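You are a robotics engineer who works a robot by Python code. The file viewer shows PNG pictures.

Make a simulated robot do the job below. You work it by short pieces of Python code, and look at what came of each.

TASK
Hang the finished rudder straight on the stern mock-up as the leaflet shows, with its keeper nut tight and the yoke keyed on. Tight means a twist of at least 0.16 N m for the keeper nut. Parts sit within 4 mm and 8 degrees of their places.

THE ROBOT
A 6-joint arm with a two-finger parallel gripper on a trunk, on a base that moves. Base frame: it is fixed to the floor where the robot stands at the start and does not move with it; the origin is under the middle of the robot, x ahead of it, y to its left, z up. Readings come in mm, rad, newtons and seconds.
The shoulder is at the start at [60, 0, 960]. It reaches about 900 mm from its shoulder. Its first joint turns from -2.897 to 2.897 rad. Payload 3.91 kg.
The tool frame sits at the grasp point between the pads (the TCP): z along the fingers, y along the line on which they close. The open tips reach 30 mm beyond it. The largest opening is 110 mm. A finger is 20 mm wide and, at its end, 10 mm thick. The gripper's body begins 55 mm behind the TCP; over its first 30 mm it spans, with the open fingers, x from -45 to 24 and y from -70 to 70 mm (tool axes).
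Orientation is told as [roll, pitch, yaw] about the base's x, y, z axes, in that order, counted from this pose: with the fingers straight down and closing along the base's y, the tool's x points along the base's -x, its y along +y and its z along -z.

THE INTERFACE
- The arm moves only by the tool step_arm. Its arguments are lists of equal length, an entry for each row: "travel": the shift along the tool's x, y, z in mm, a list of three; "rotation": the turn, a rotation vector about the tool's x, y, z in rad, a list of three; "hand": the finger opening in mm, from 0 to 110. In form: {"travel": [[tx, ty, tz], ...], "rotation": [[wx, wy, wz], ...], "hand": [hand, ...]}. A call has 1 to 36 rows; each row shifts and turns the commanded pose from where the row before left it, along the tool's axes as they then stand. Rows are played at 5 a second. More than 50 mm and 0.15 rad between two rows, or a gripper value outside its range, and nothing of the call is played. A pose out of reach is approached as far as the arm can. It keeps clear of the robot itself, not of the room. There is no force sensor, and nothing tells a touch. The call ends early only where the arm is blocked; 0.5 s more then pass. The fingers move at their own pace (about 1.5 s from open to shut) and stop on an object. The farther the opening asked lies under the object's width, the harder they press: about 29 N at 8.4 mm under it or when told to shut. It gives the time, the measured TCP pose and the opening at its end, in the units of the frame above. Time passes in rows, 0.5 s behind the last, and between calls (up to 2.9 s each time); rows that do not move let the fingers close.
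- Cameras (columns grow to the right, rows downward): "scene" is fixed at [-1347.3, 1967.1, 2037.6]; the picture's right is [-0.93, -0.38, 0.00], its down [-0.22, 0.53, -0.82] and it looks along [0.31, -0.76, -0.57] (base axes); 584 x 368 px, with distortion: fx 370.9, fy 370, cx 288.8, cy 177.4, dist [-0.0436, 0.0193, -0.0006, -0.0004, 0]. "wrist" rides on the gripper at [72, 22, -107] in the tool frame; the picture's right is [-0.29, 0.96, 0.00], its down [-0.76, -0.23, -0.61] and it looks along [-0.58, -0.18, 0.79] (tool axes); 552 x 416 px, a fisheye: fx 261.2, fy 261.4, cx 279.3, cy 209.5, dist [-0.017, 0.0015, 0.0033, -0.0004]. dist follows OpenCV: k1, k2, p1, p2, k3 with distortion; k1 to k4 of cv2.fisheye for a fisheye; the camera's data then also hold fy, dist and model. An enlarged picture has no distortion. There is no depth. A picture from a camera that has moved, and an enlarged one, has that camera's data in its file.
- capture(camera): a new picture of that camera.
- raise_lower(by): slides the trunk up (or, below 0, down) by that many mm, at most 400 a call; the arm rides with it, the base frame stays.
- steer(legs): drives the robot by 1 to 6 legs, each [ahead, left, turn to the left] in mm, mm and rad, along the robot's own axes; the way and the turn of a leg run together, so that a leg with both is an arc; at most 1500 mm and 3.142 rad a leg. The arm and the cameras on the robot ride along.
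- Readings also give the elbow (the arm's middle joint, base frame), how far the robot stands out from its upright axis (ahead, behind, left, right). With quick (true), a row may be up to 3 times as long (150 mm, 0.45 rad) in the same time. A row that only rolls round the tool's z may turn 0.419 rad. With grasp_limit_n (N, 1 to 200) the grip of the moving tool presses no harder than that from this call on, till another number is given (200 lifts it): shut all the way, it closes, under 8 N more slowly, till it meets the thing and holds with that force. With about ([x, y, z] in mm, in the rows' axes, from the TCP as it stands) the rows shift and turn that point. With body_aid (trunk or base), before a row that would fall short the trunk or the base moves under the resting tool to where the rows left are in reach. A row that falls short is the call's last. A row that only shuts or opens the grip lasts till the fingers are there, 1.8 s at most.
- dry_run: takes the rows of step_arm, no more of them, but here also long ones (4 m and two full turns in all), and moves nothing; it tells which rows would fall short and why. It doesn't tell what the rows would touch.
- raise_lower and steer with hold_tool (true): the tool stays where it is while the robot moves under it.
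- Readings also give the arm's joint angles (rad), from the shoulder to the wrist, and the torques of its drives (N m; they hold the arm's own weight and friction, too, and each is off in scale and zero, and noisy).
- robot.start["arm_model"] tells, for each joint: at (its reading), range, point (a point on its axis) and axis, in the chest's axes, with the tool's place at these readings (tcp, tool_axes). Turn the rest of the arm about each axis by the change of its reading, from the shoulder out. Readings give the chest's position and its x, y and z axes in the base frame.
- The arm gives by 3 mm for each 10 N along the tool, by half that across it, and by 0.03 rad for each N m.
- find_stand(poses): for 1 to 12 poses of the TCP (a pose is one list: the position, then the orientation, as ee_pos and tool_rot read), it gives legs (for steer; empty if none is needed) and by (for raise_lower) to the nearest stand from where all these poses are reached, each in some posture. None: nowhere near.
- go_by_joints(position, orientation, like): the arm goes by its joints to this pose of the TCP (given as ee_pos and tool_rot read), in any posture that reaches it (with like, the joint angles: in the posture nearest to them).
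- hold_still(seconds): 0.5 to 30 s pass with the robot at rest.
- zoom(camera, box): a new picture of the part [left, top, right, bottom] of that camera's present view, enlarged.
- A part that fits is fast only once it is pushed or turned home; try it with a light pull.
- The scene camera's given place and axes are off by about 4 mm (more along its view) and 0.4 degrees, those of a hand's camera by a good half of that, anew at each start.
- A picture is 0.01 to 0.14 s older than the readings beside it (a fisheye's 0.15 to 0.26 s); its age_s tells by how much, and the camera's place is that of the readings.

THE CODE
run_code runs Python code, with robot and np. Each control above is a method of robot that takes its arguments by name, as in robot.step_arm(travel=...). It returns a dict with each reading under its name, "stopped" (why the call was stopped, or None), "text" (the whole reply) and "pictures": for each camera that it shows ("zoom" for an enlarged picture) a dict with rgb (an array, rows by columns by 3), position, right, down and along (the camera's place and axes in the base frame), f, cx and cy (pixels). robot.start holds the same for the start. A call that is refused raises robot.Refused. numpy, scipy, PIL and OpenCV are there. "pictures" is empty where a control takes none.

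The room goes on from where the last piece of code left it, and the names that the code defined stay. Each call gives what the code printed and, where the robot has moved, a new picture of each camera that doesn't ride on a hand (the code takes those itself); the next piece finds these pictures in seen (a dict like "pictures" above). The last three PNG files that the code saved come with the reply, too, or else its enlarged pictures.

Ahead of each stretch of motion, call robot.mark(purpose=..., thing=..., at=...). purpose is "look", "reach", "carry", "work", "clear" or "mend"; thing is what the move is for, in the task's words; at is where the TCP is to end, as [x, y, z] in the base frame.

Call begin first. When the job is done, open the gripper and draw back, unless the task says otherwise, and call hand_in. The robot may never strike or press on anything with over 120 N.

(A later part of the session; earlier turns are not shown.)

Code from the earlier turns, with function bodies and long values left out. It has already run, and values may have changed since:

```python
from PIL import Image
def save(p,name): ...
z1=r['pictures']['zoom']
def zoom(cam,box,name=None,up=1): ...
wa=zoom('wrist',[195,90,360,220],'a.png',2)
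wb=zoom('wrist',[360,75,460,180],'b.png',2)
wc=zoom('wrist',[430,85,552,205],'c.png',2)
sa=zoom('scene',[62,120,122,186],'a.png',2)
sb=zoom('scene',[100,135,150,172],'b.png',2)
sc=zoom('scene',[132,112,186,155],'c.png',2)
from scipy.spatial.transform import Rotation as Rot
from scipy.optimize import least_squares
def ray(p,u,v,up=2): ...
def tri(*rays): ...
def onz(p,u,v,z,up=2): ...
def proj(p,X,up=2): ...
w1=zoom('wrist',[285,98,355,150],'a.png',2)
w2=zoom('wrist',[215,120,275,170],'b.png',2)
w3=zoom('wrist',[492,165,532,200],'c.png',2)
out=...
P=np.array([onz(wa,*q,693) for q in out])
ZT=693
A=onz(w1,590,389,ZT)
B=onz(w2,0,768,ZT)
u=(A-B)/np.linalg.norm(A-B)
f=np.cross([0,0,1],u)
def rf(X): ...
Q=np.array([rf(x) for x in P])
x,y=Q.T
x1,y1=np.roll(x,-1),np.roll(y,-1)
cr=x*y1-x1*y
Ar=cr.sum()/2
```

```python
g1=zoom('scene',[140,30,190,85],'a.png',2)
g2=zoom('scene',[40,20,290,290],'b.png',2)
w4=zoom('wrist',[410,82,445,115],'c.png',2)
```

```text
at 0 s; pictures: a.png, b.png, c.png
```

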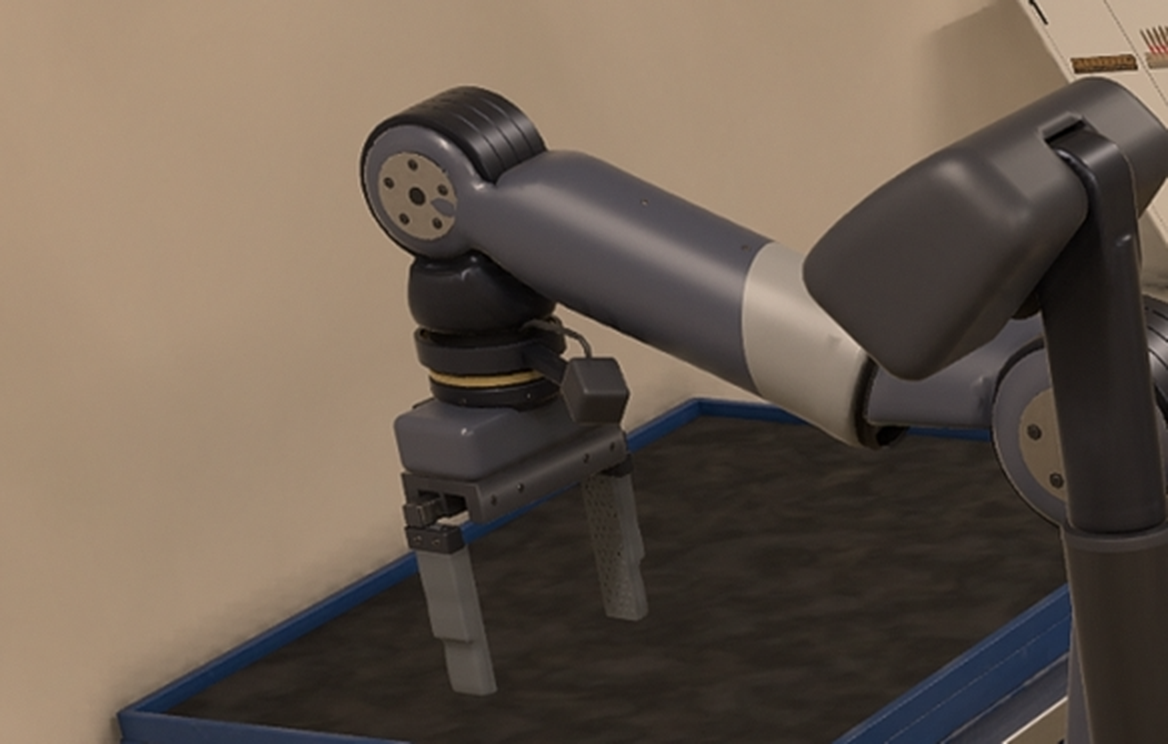

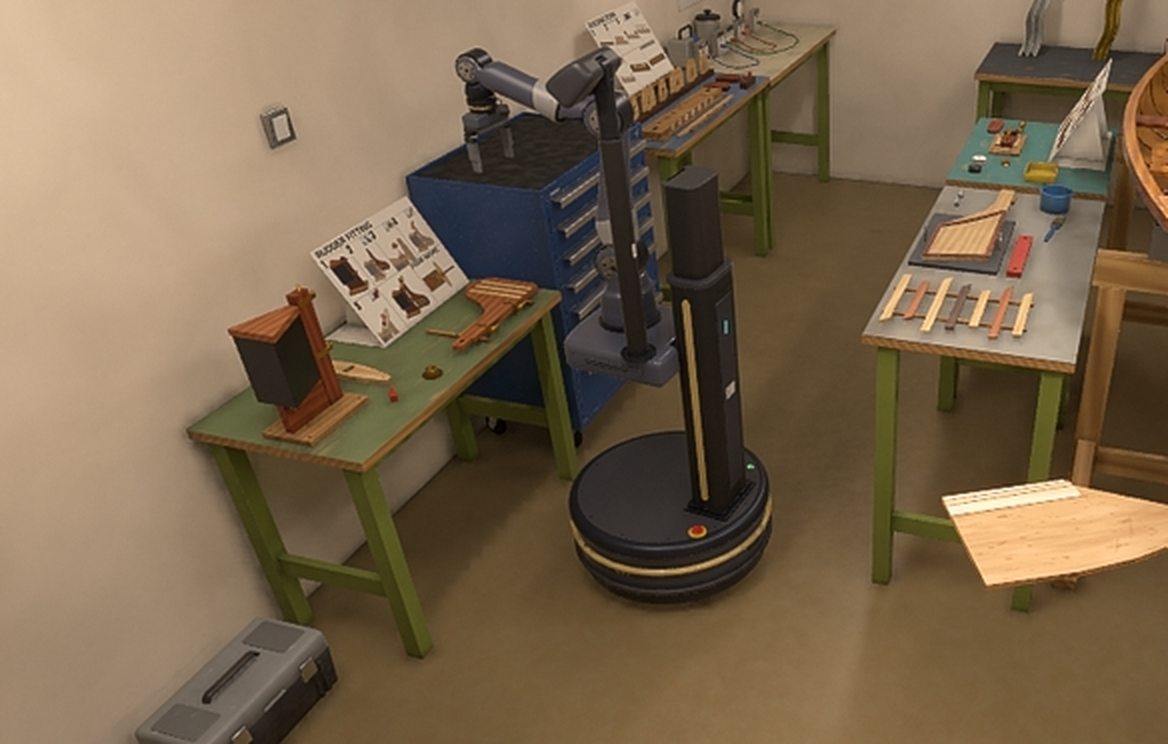

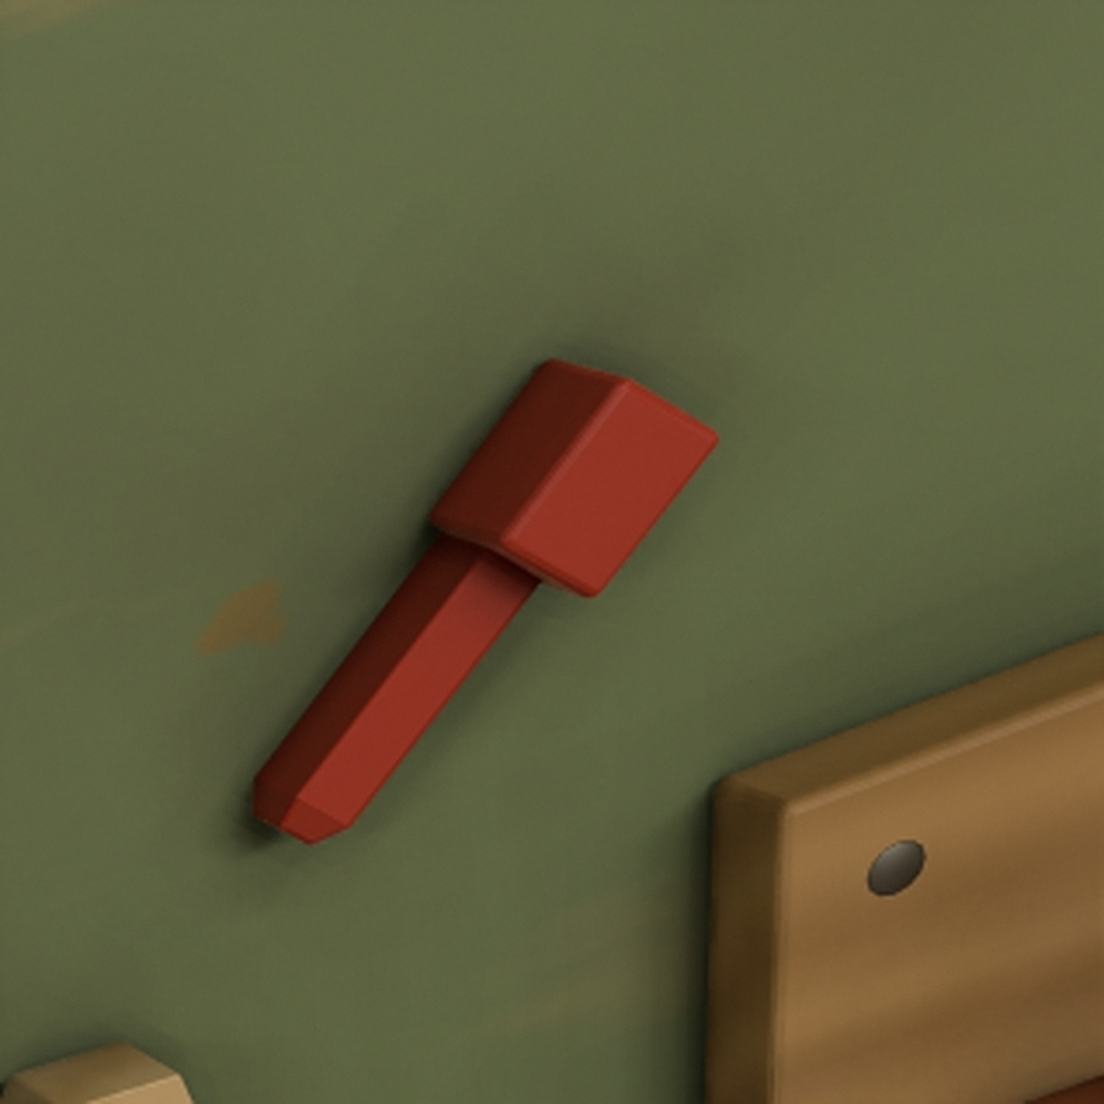

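```python
am=robot.start['arm_model']
q0=np.array(am['at']);PT=np.array(am['point']);AX=np.array(am['axis']);RNG=np.array(am['range'])
R00=np.array(am['tool_axes']).T; R00=Rot.from_matrix(R00).as_matrix(); p00=np.array(am['tcp'])
RD=np.diag([-1.,1,-1])
def rpy2R(r): return Rot.from_euler('xyz',r).as_matrix()@RD
def R2rpy(R): return Rot.from_matrix(R@RD.T).as_euler('xyz')
def fk(q,allp=False):
    R=np.eye(3);t=np.zeros(3);pts=[]
    for i in range(7):
        pts.append(R@PT[i]+t)
        if i==2: continue
        Ri=Rot.from_rotvec(AX[i]/np.linalg.norm(AX[i])*(q[i]-q0[i])).as_matrix()
        t=t+R@(PT[i]-Ri@PT[i]);R=R@Ri
    return (R@p00+t,R@R00,pts) if allp else (R@p00+t,R@R00)
IDX=[0,1,3,4,5,6]
def ik(p,R,qi,chest,Rc=np.eye(3)):
    pl=Rc.T@(np.array(p)-chest);Rl=Rc.T@R
    def res(x):
        q=np.zeros(7);q[IDX]=x;a,b=fk(q)
        return np.r_[a-pl,200*Rot.from_matrix(b@Rl.T).as_rotvec(),0.01*(x-np.array(qi)[IDX])]
    s=least_squares(res,np.array(qi)[IDX]);q=np.zeros(7);q[IDX]=s.x
    return q,np.linalg.norm(s.fun[:6])
def Rxz(x,z):
    z=np.array(z,float);z/=np.linalg.norm(z);x=np.array(x,float);x=x-z*(x@z);x/=np.linalg.norm(x);return np.c_[x,np.cross(z,x),z]
F=np.array([-0.105,0.9945,0]);S=np.array([0.9945,0.105,0]);Z=np.array([0,0,1.])
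G=A+u*-135+f*-27;G[2]=705;print(G)
for chest in ([0,0,960],[0,250,960],[0,300,960],[0,300,1100],[30,350,1100]):
    chest=np.array(chest,float);print('chest',chest)
    for n,p,R,qi in [('grasp camhead',G,Rxz(u,-Z),[0,.5,0,1.5,0,1,-1.5]),('grasp camfoot',G,Rxz(-u,-Z),[0,.5,0,1.5,0,1,1.5]),
      ('hang camhead',[600,425,915],Rxz(Z,S),[0,.5,0,1.5,0,-1,-3]),('hang camhead2',[600,425,915],Rxz(Z,S),[0,.5,0,1.5,2.5,1,0]),('hang camfoot',[600,425,915],Rxz(-Z,S),[0,.5,0,1.5,0,-1,0]),
      ('nut',[612,497,1025],Rxz(-F,-Z),[0,.5,0,1.,0,1.5,1.5]),('yoke',[620,430,1140],Rxz(-S,-Z),[0,.5,0,1.,0,1.5,0]),('yokepick',[675,380,695],Rxz(-S,-Z),[0,.5,0,1.,0,1.5,0])]:
        print('  ',n,*ik(p,R,qi,chest))
print(RNG)
```

```text
[535.95  -2.97 705.  ]
chest [  0.   0. 960.]
   grasp camhead [ 0.01  0.98  0.    1.47 -0.    0.69  1.46] 2.9215117567731253e-06
   grasp camfoot [ 0.01  0.98  0.    1.47 -0.    0.69  4.6 ] 3.0595760330659492e-06
   hang camhead [-0.88  1.05  0.    1.27  0.96 -1.02 -3.78] 1.6129029390204974e-06
   hang camhead2 [-0.88  1.05  0.    1.27  4.1   1.02 -0.64] 2.033576678851632e-06
   hang camfoot [-0.88  1.05  0.    1.27  0.96 -1.02 -0.64] 1.5087950773740532e-06
   nut [-0.73  1.29  0.   -0.17 -0.    1.8   5.34] 62.55180267200213
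   yoke [-0.66  1.13  0.   -0.17 -0.    1.92  0.55] 73.92014791626747
   yokepick [-0.55  1.74  0.   -0.17 -0.    1.52  0.45] 16.27719102690083
chest [  0. 250. 960.]
   grasp camhead [ 0.49  1.09  0.    1.21 -0.    0.84  0.98] 1.9904487751772993e-06
   grasp camfoot [ 0.49  1.09  0.    1.21 -0.    0.84  4.12] 2.1063539593964595e-06
   hang camhead [-0.43  0.83  0.    1.85  0.36 -1.13 -3.3 ] 6.079661294252796e-07
   hang camhead2 [-0.43  0.83  0.    1.85  3.5   1.14 -0.16] 1.0943974194158029e-06
   hang camfoot [-0.43  0.83  0.    1.85  0.36 -1.13 -0.16] 5.478096944637393e-07
   nut [-0.42  0.91  0.    0.51 -0.    1.73  5.03] 2.1821057015256713e-06
   yoke [-0.31  1.07  0.   -0.17 -0.    2.24  0.21] 0.42377730443529826
   yokepick [-0.21  1.31  0.    0.74 -0.    1.09  0.1 ] 3.6710805088025123e-07
chest [  0. 300. 960.]
   grasp camhead [ 0.57  1.14  0.    1.1  -0.    0.91  0.9 ] 1.8297179005218082e-06
   grasp camfoot [ 0.57  1.14  0.    1.1  -0.    0.91  4.04] 1.936816935315247e-06
   hang camhead [-0.3   0.81  0.    1.91  0.21 -1.16 -3.23] 4.549306743187423e-07
   hang camhead2 [-0.3   0.81  0.    1.91  3.36  1.16 -0.09] 9.314041584316789e-07
   hang camfoot [-0.3   0.81  0.    1.91  0.21 -1.16 -0.09] 4.074037218196808e-07
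   nut [-0.34  0.83  0.    0.64 -0.    1.67  4.95] 2.0208680849009087e-06
   yoke [-0.23  0.9   0.    0.18 -0.    2.07  0.12] 3.018421662021275e-06
   yokepick [-0.13  1.29  0.    0.79 -0.    1.06  0.03] 2.9919107047453346e-07
chest [   0.  300. 1100.]
   grasp camhead [ 0.57  1.44  0.    0.95 -0.    0.75  0.9 ] 2.1230260533016693e-06
   grasp camfoot [ 0.57  1.44  0.    0.95 -0.    0.75  4.04] 2.2446390960636486e-06
   hang camhead [-0.3   1.22  0.    1.77  0.2  -1.43 -3.17] 5.954633489319646e-07
   hang camhead2 [-0.3   1.23  0.    1.77  3.34  1.43 -0.03] 9.507268311502413e-07
   hang camfoot [-0.3   1.23  0.    1.77  0.2  -1.43 -0.03] 5.880426326080921e-07
   nut [-0.34  0.91  0.    0.92 -0.    1.31  4.95] 2.164948678540744e-06
   yoke [-0.23  0.8   0.    0.78 -0.    1.57  0.12] 3.939144793382224e-07
   yokepick [-0.13  1.6   0.    0.59 -0.    0.95  0.03] 5.683496684414974e-07
chest [  30.  350. 1100.]
   grasp camhead [ 0.67  1.45  0.    0.93 -0.    0.76  0.8 ] 2.0004582976242823e-06
   grasp camfoot [ 0.67  1.45  0.    0.93 -0.    0.76  3.94] 2.119019579879861e-06
   hang camhead [-0.17  1.23  0.    1.89  0.07 -1.54 -3.14] 6.477902045082605e-07
   hang camhead2 [-0.17  1.23  0.    1.89  3.21  1.55 -0.  ] 9.361852144451946e-07
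   hang camfoot [-0.17  1.23  0.    1.89  0.07 -1.54 -0.  ] 6.460806588212475e-07
   nut [-0.28  0.8   0.    1.14 -0.    1.21  4.88] 2.2652565282293693e-06
   yoke [-0.15  0.67  0.    0.98 -0.    1.49  0.05] 9.91655884073651e-08
   yokepick [-0.05  1.51  0.    0.81 -0.    0.82 -0.05] 4.172623100760901e-07
[[-2.86  2.86]
 [-1.47  2.06]
 [ 0.    0.  ]
 [ 0.03  2.65]
 [-2.86  2.86]
 [-2.01  2.01]
 [-3.    3.  ]]
at 0 s; pictures: none, as the robot has not moved
```

```python
POSE={}
POSE[0]=dict(p=np.array(robot.start['ee_pos']),R=rpy2R(robot.start['tool_rot']))
print(robot.start['ee_pos'],robot.start['tool_rot'])
w5=zoom('wrist',[368,84,400,114],'a.png',2)
w6=zoom('wrist',[400,115,440,165],'b.png',2)
w7=zoom('wrist',[440,120,485,165],'c.png',2)
w8=zoom('wrist',[235,130,305,190])
w9=zoom('wrist',[470,90,505,125])
for p in (wa,wb,wc,w1,w2,w3,w4,w5,w6,w7,w8,w9): p['pose']=0
```

```text
[364.6, 54.8, 1214.7] [0.001, 0.0, 0.001]
at 0 s; pictures: a.png, b.png, c.png
```

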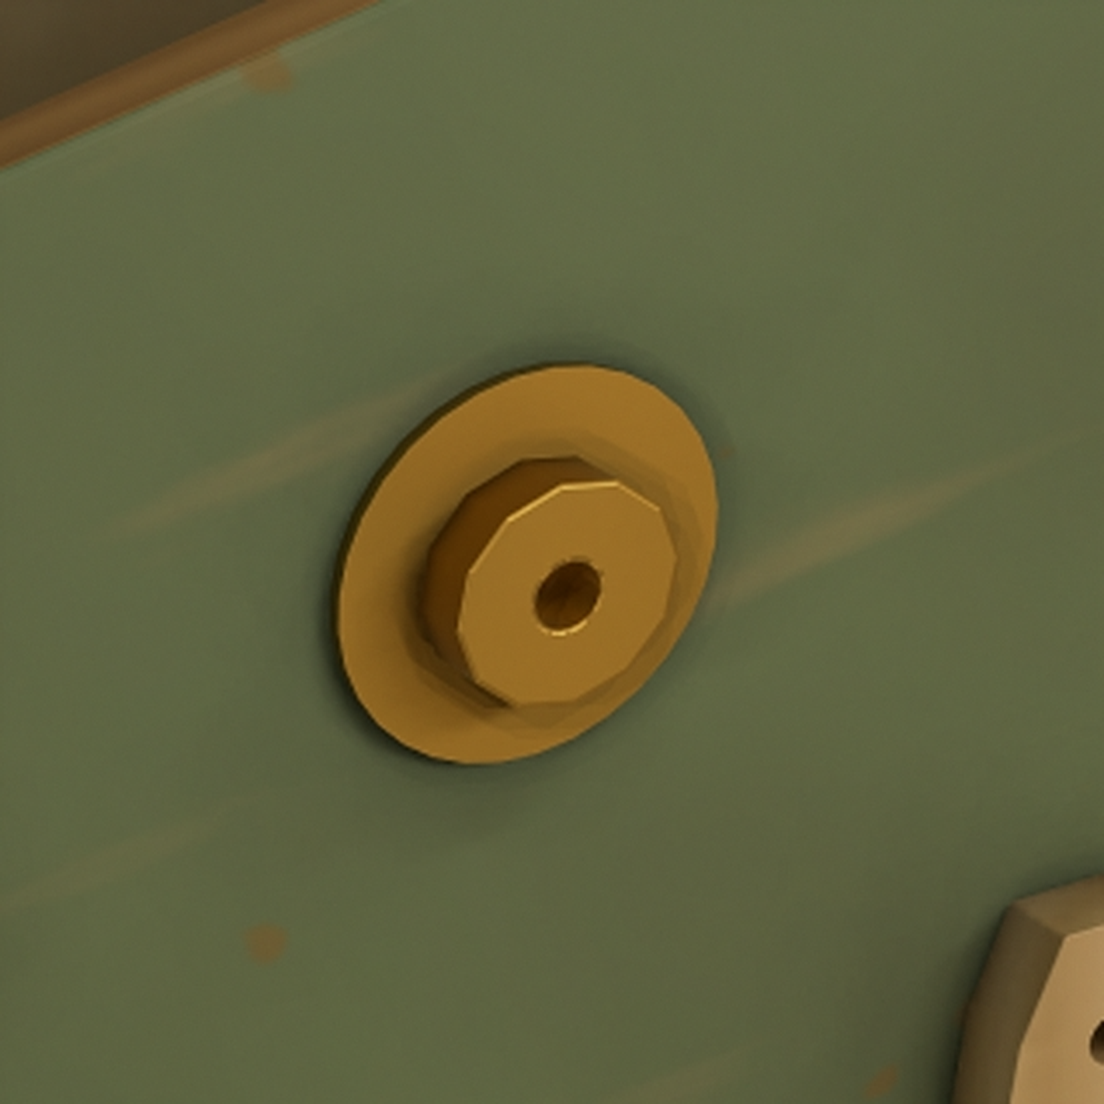

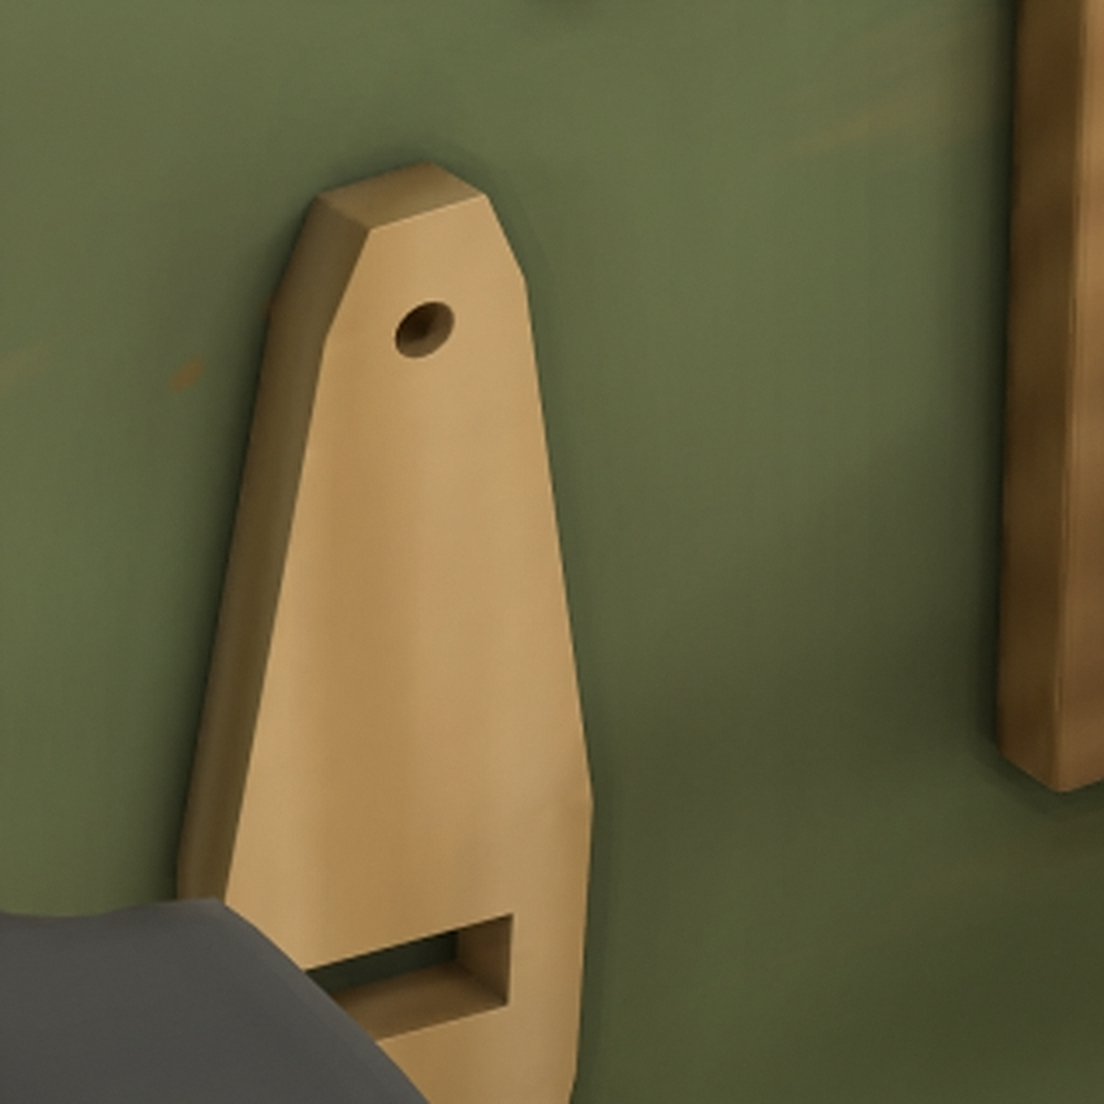

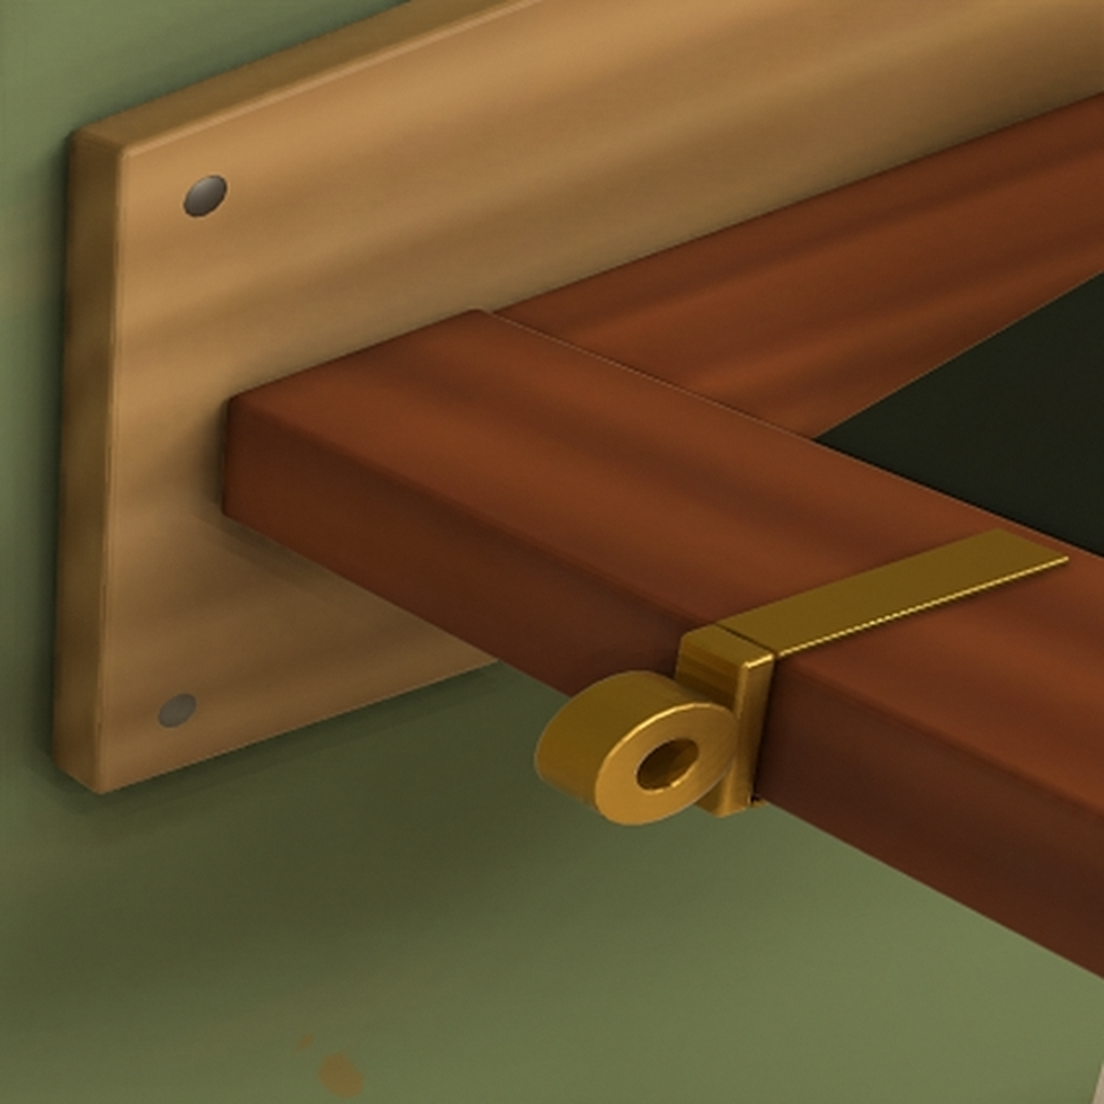

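```python
robot.mark(purpose='reach',thing='rudder',at=[415,275,1215])
r=robot.steer(legs=[[50,220,0]])
print(r['text'])
last=r
def setpose(k,r=None):
    global CUR
    r=r or last
    POSE[k]=dict(p=np.array(r['ee_pos']),R=rpy2R(r['tool_rot']),q=np.array(r['joint angles']),chest=np.array(r['chest position']),Rc=np.array(r['chest axes']).T); CUR=k
setpose(1)
r=robot.capture(camera='wrist'); w=r['pictures']['wrist']; Image.fromarray(w['rgb']).resize((1104,832),Image.LANCZOS).save('w0.png')
```

```text
t: 1.9
ee_pos: [412.9, 271.0, 1214.7]
tool_rot: [-0.001, 0.0, 0.0]
grip_width: 110.0
joint angles: [-0.175, 0.04, 0.0, 1.157, -0.002, 1.944, 0.173]
joint torques: [0.95, -6.48, -0.09, -7.51, 0.05, 0.01, 0.01]
elbow: [95.2, 215.5, 1323.1]
trunk travel left (down, up): [-400.0, 190.0]
robot x, y, heading: [48.9, 217.1, 0.004]
stands out: [409.0, 296.0, 296.0, 296.0]
chest position: [50.9, 217.7, 960.0]
chest axes: [[1.0, -0.0015, -0.0002], [0.0015, 1.0, -0.0006], [0.0002, 0.0006, 1.0]]
at 2 s; pictures: scene, w0.png
```

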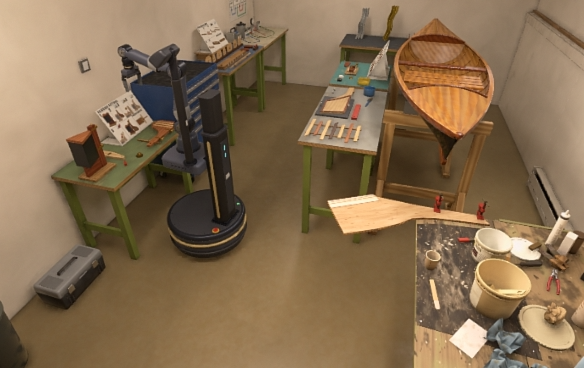

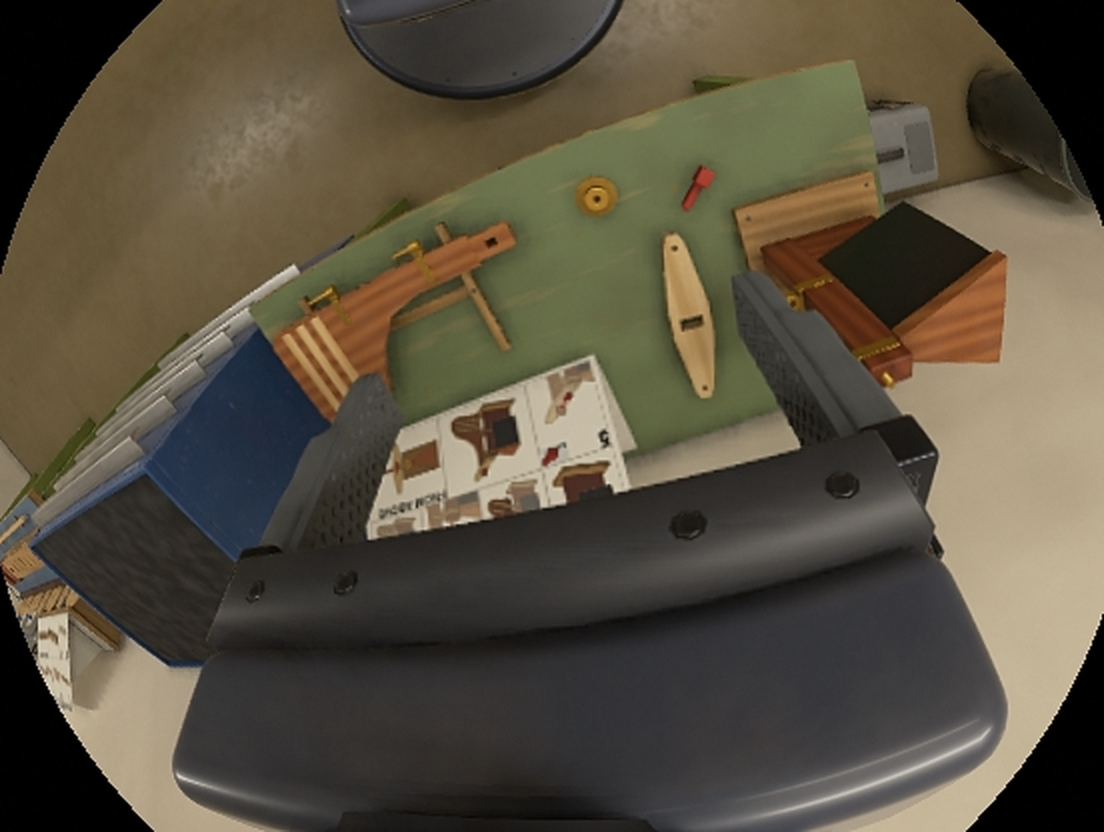

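```python
def wz(box,name=None):
    p=zoom('wrist',[float(b) for b in box],name,2); p['pose']=CUR; return p
x1=wz([195,102,262,152],'a.png')
x2=wz([140,132,200,180],'b.png')
x3=wz([320,110,368,204],'c.png')
```

```text
at 2 s; pictures: a.png, b.png, c.png
```

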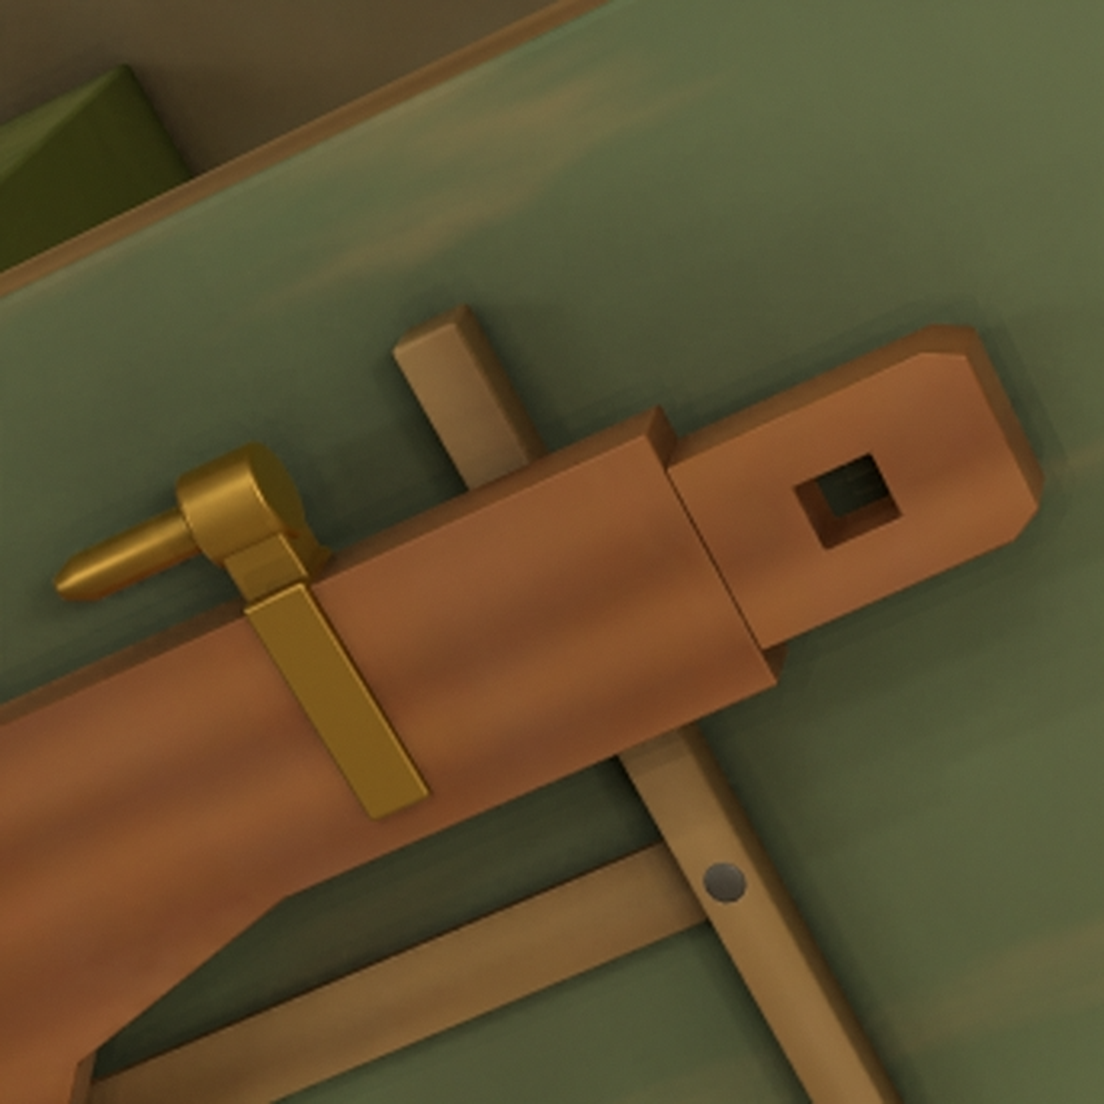

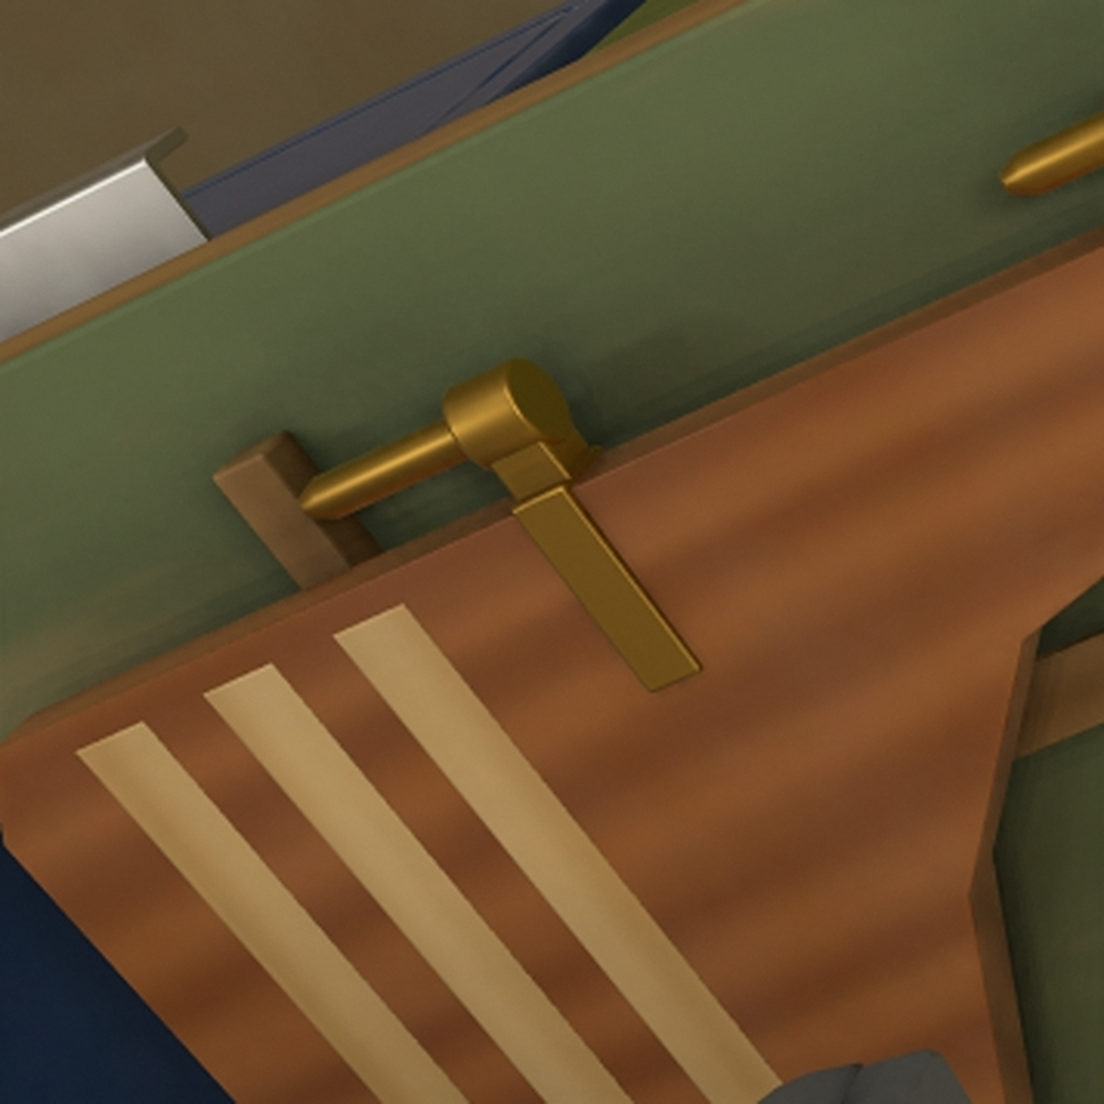

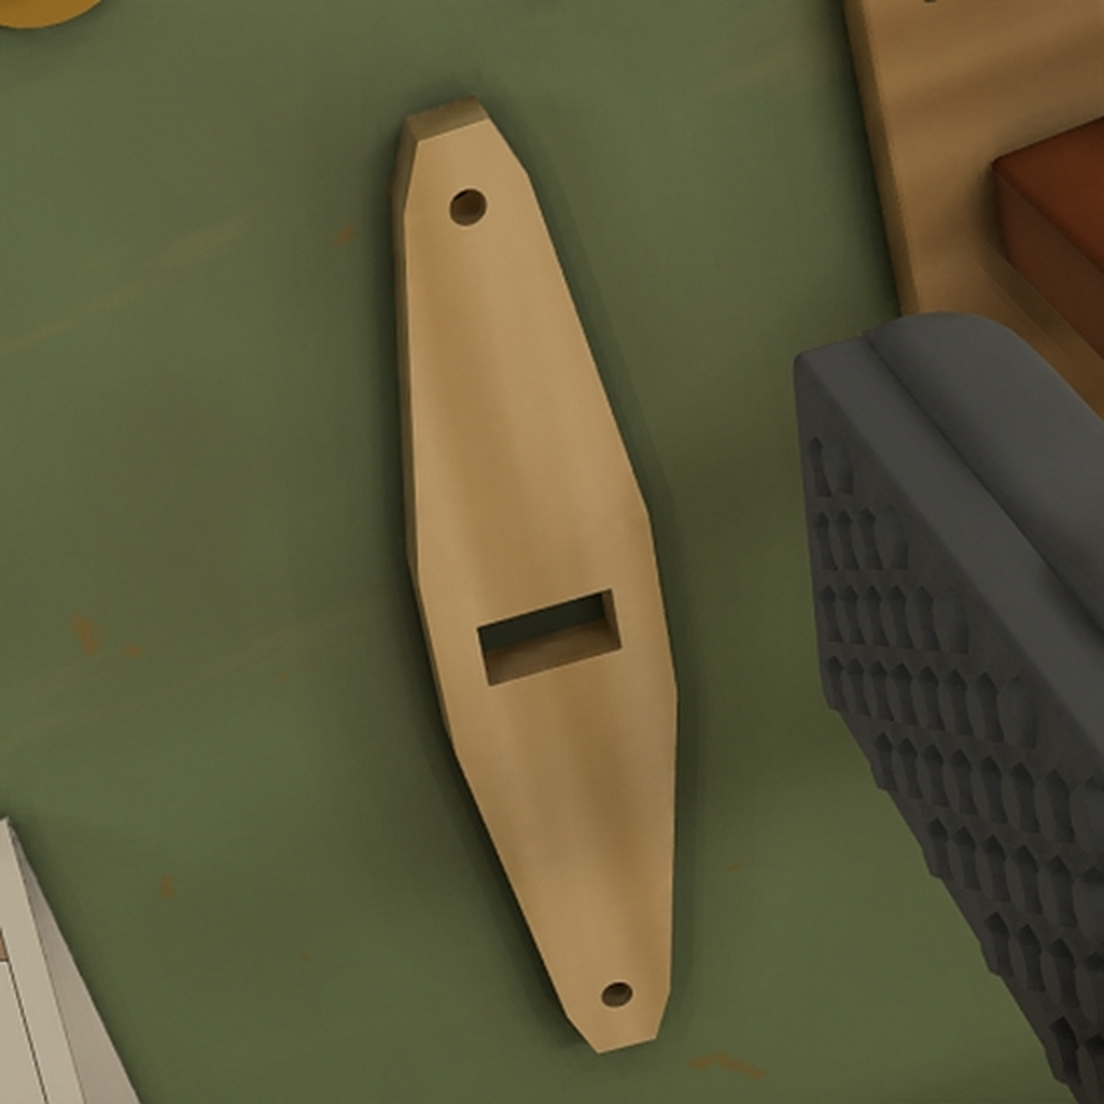

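```python
x4=wz([334,78,364,110],'a.png')
x5=wz([283,83,314,113],'b.png')
x6=wz([365,98,425,160],'c.png')
```

```text
at 2 s; pictures: a.png, b.png, c.png
```

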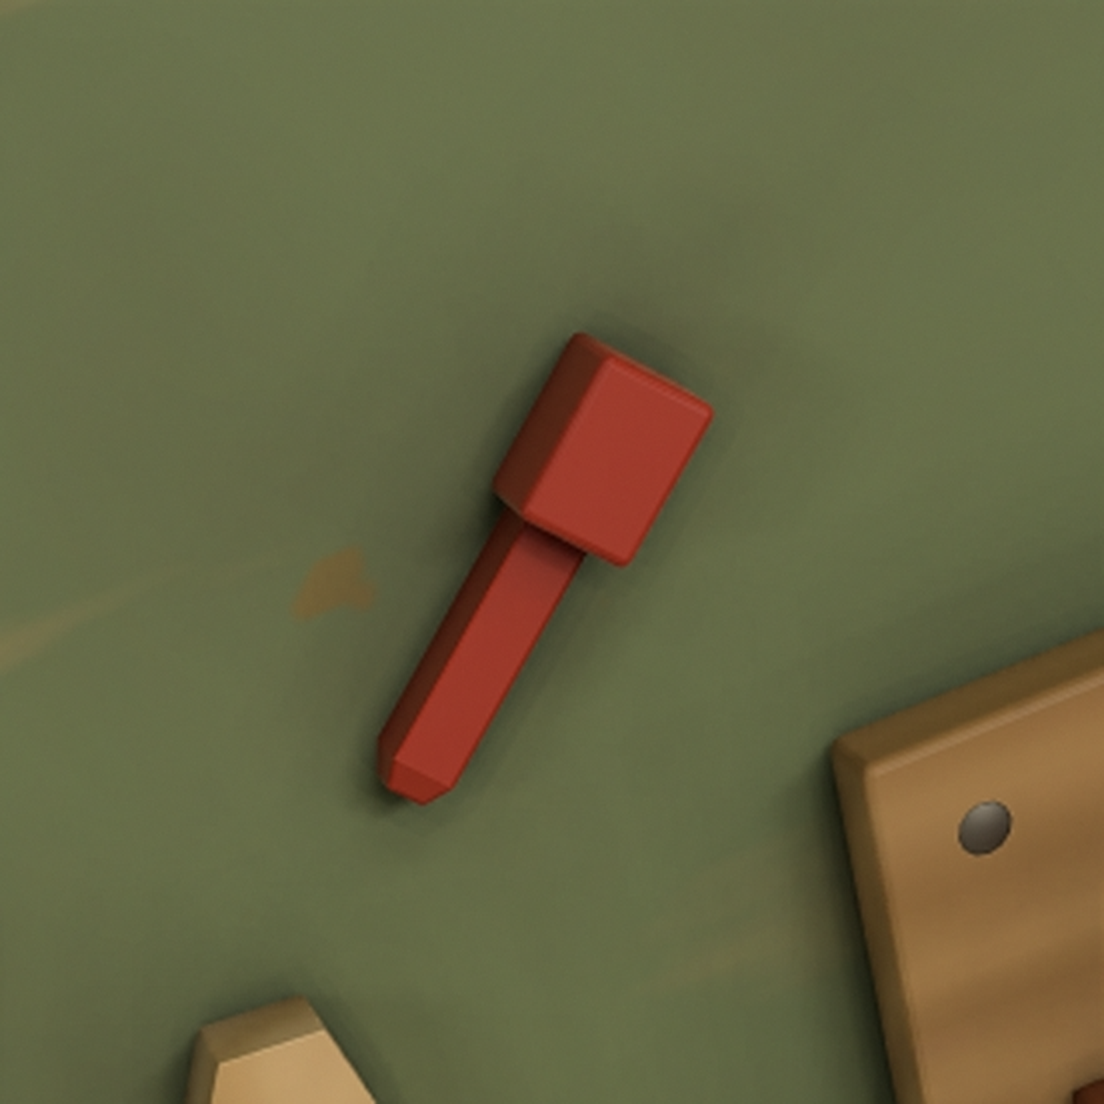

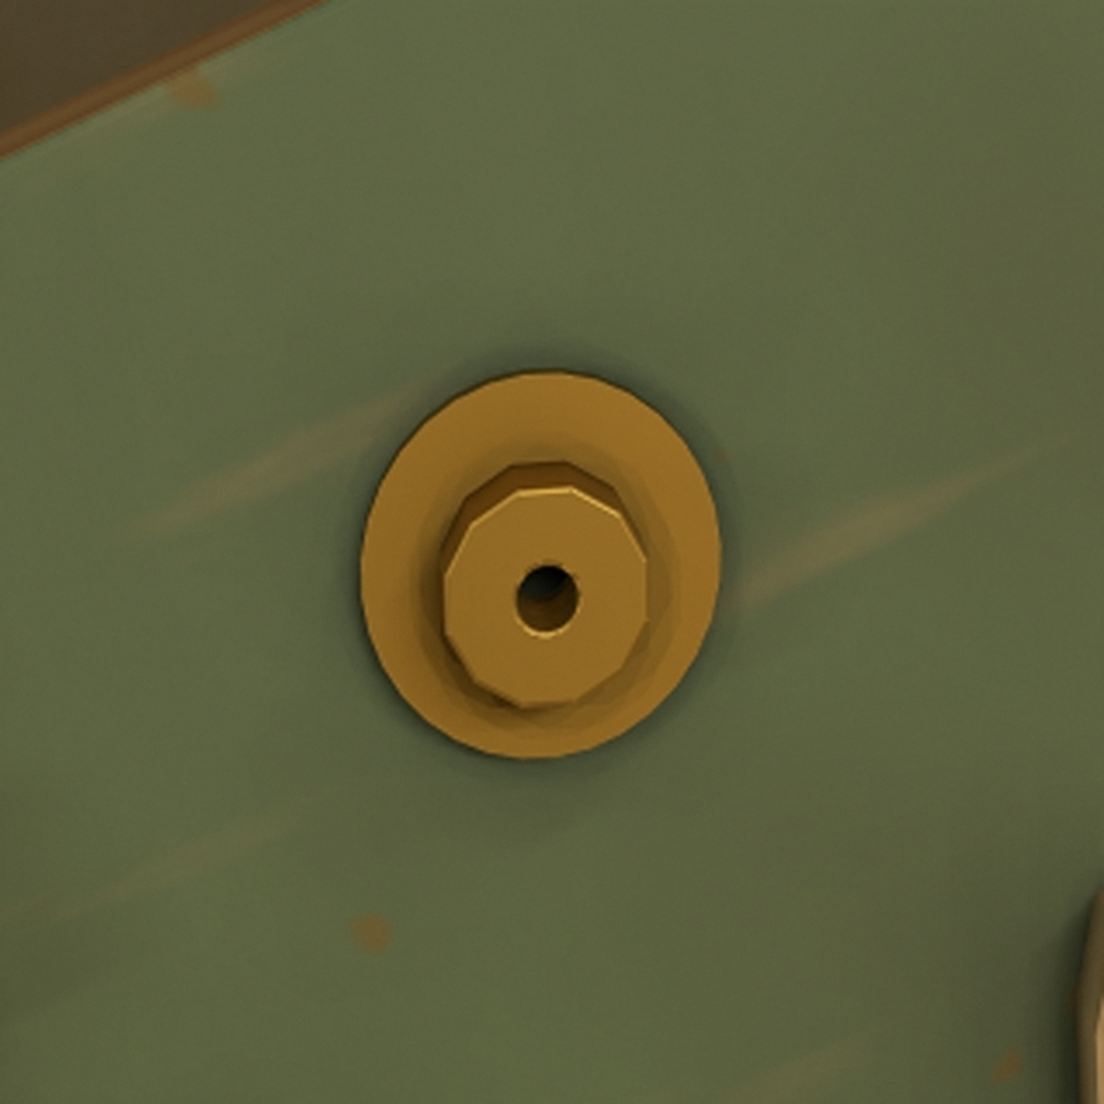

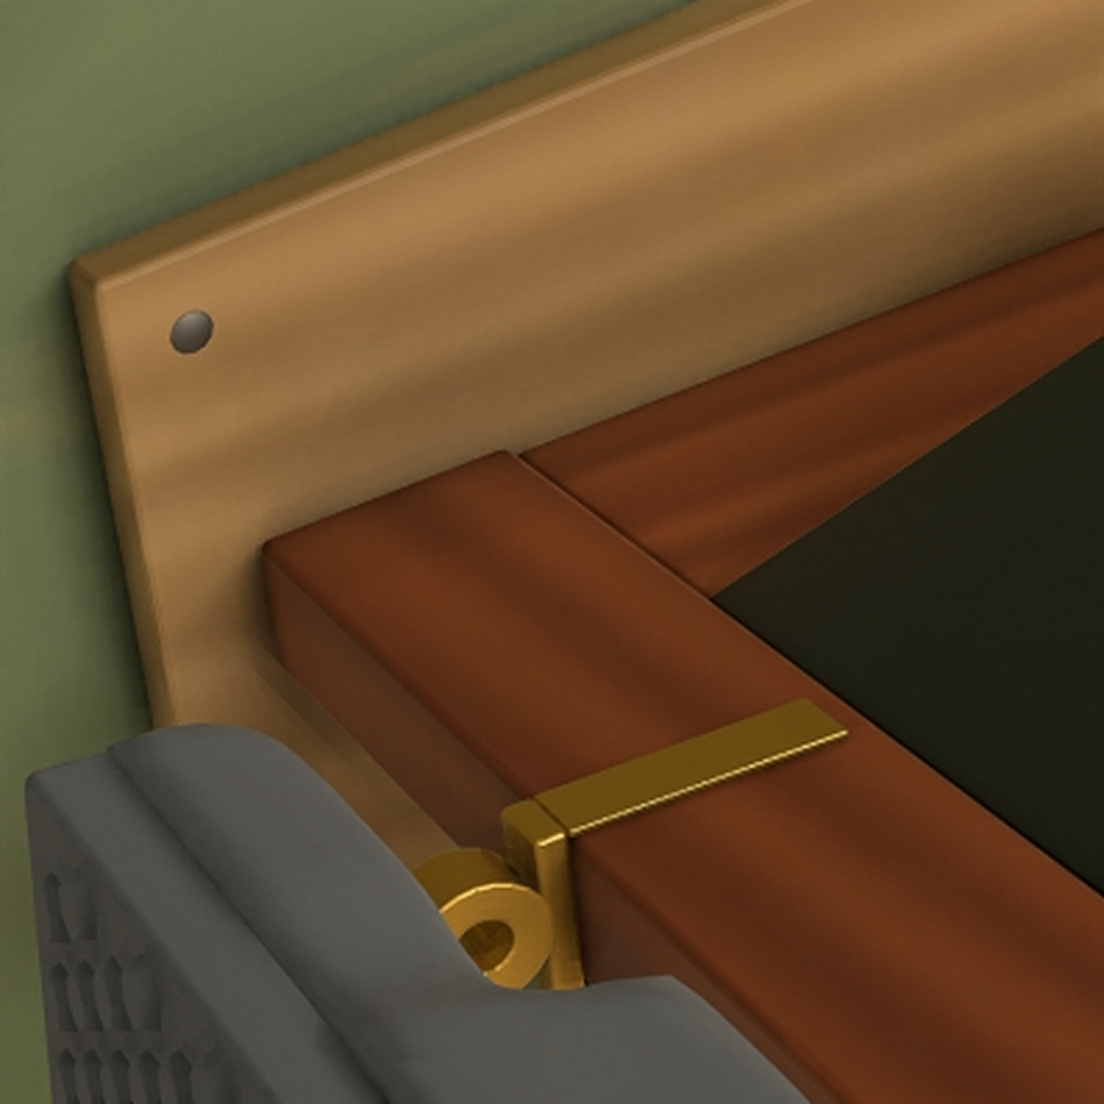

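```python
x7=wz([424,164,460,198],'a.png')
x8=wz([262,178,312,238],'b.png')
x9=wz([188,195,268,255],'c.png')
```

```text
at 2 s; pictures: a.png, b.png, c.png
```

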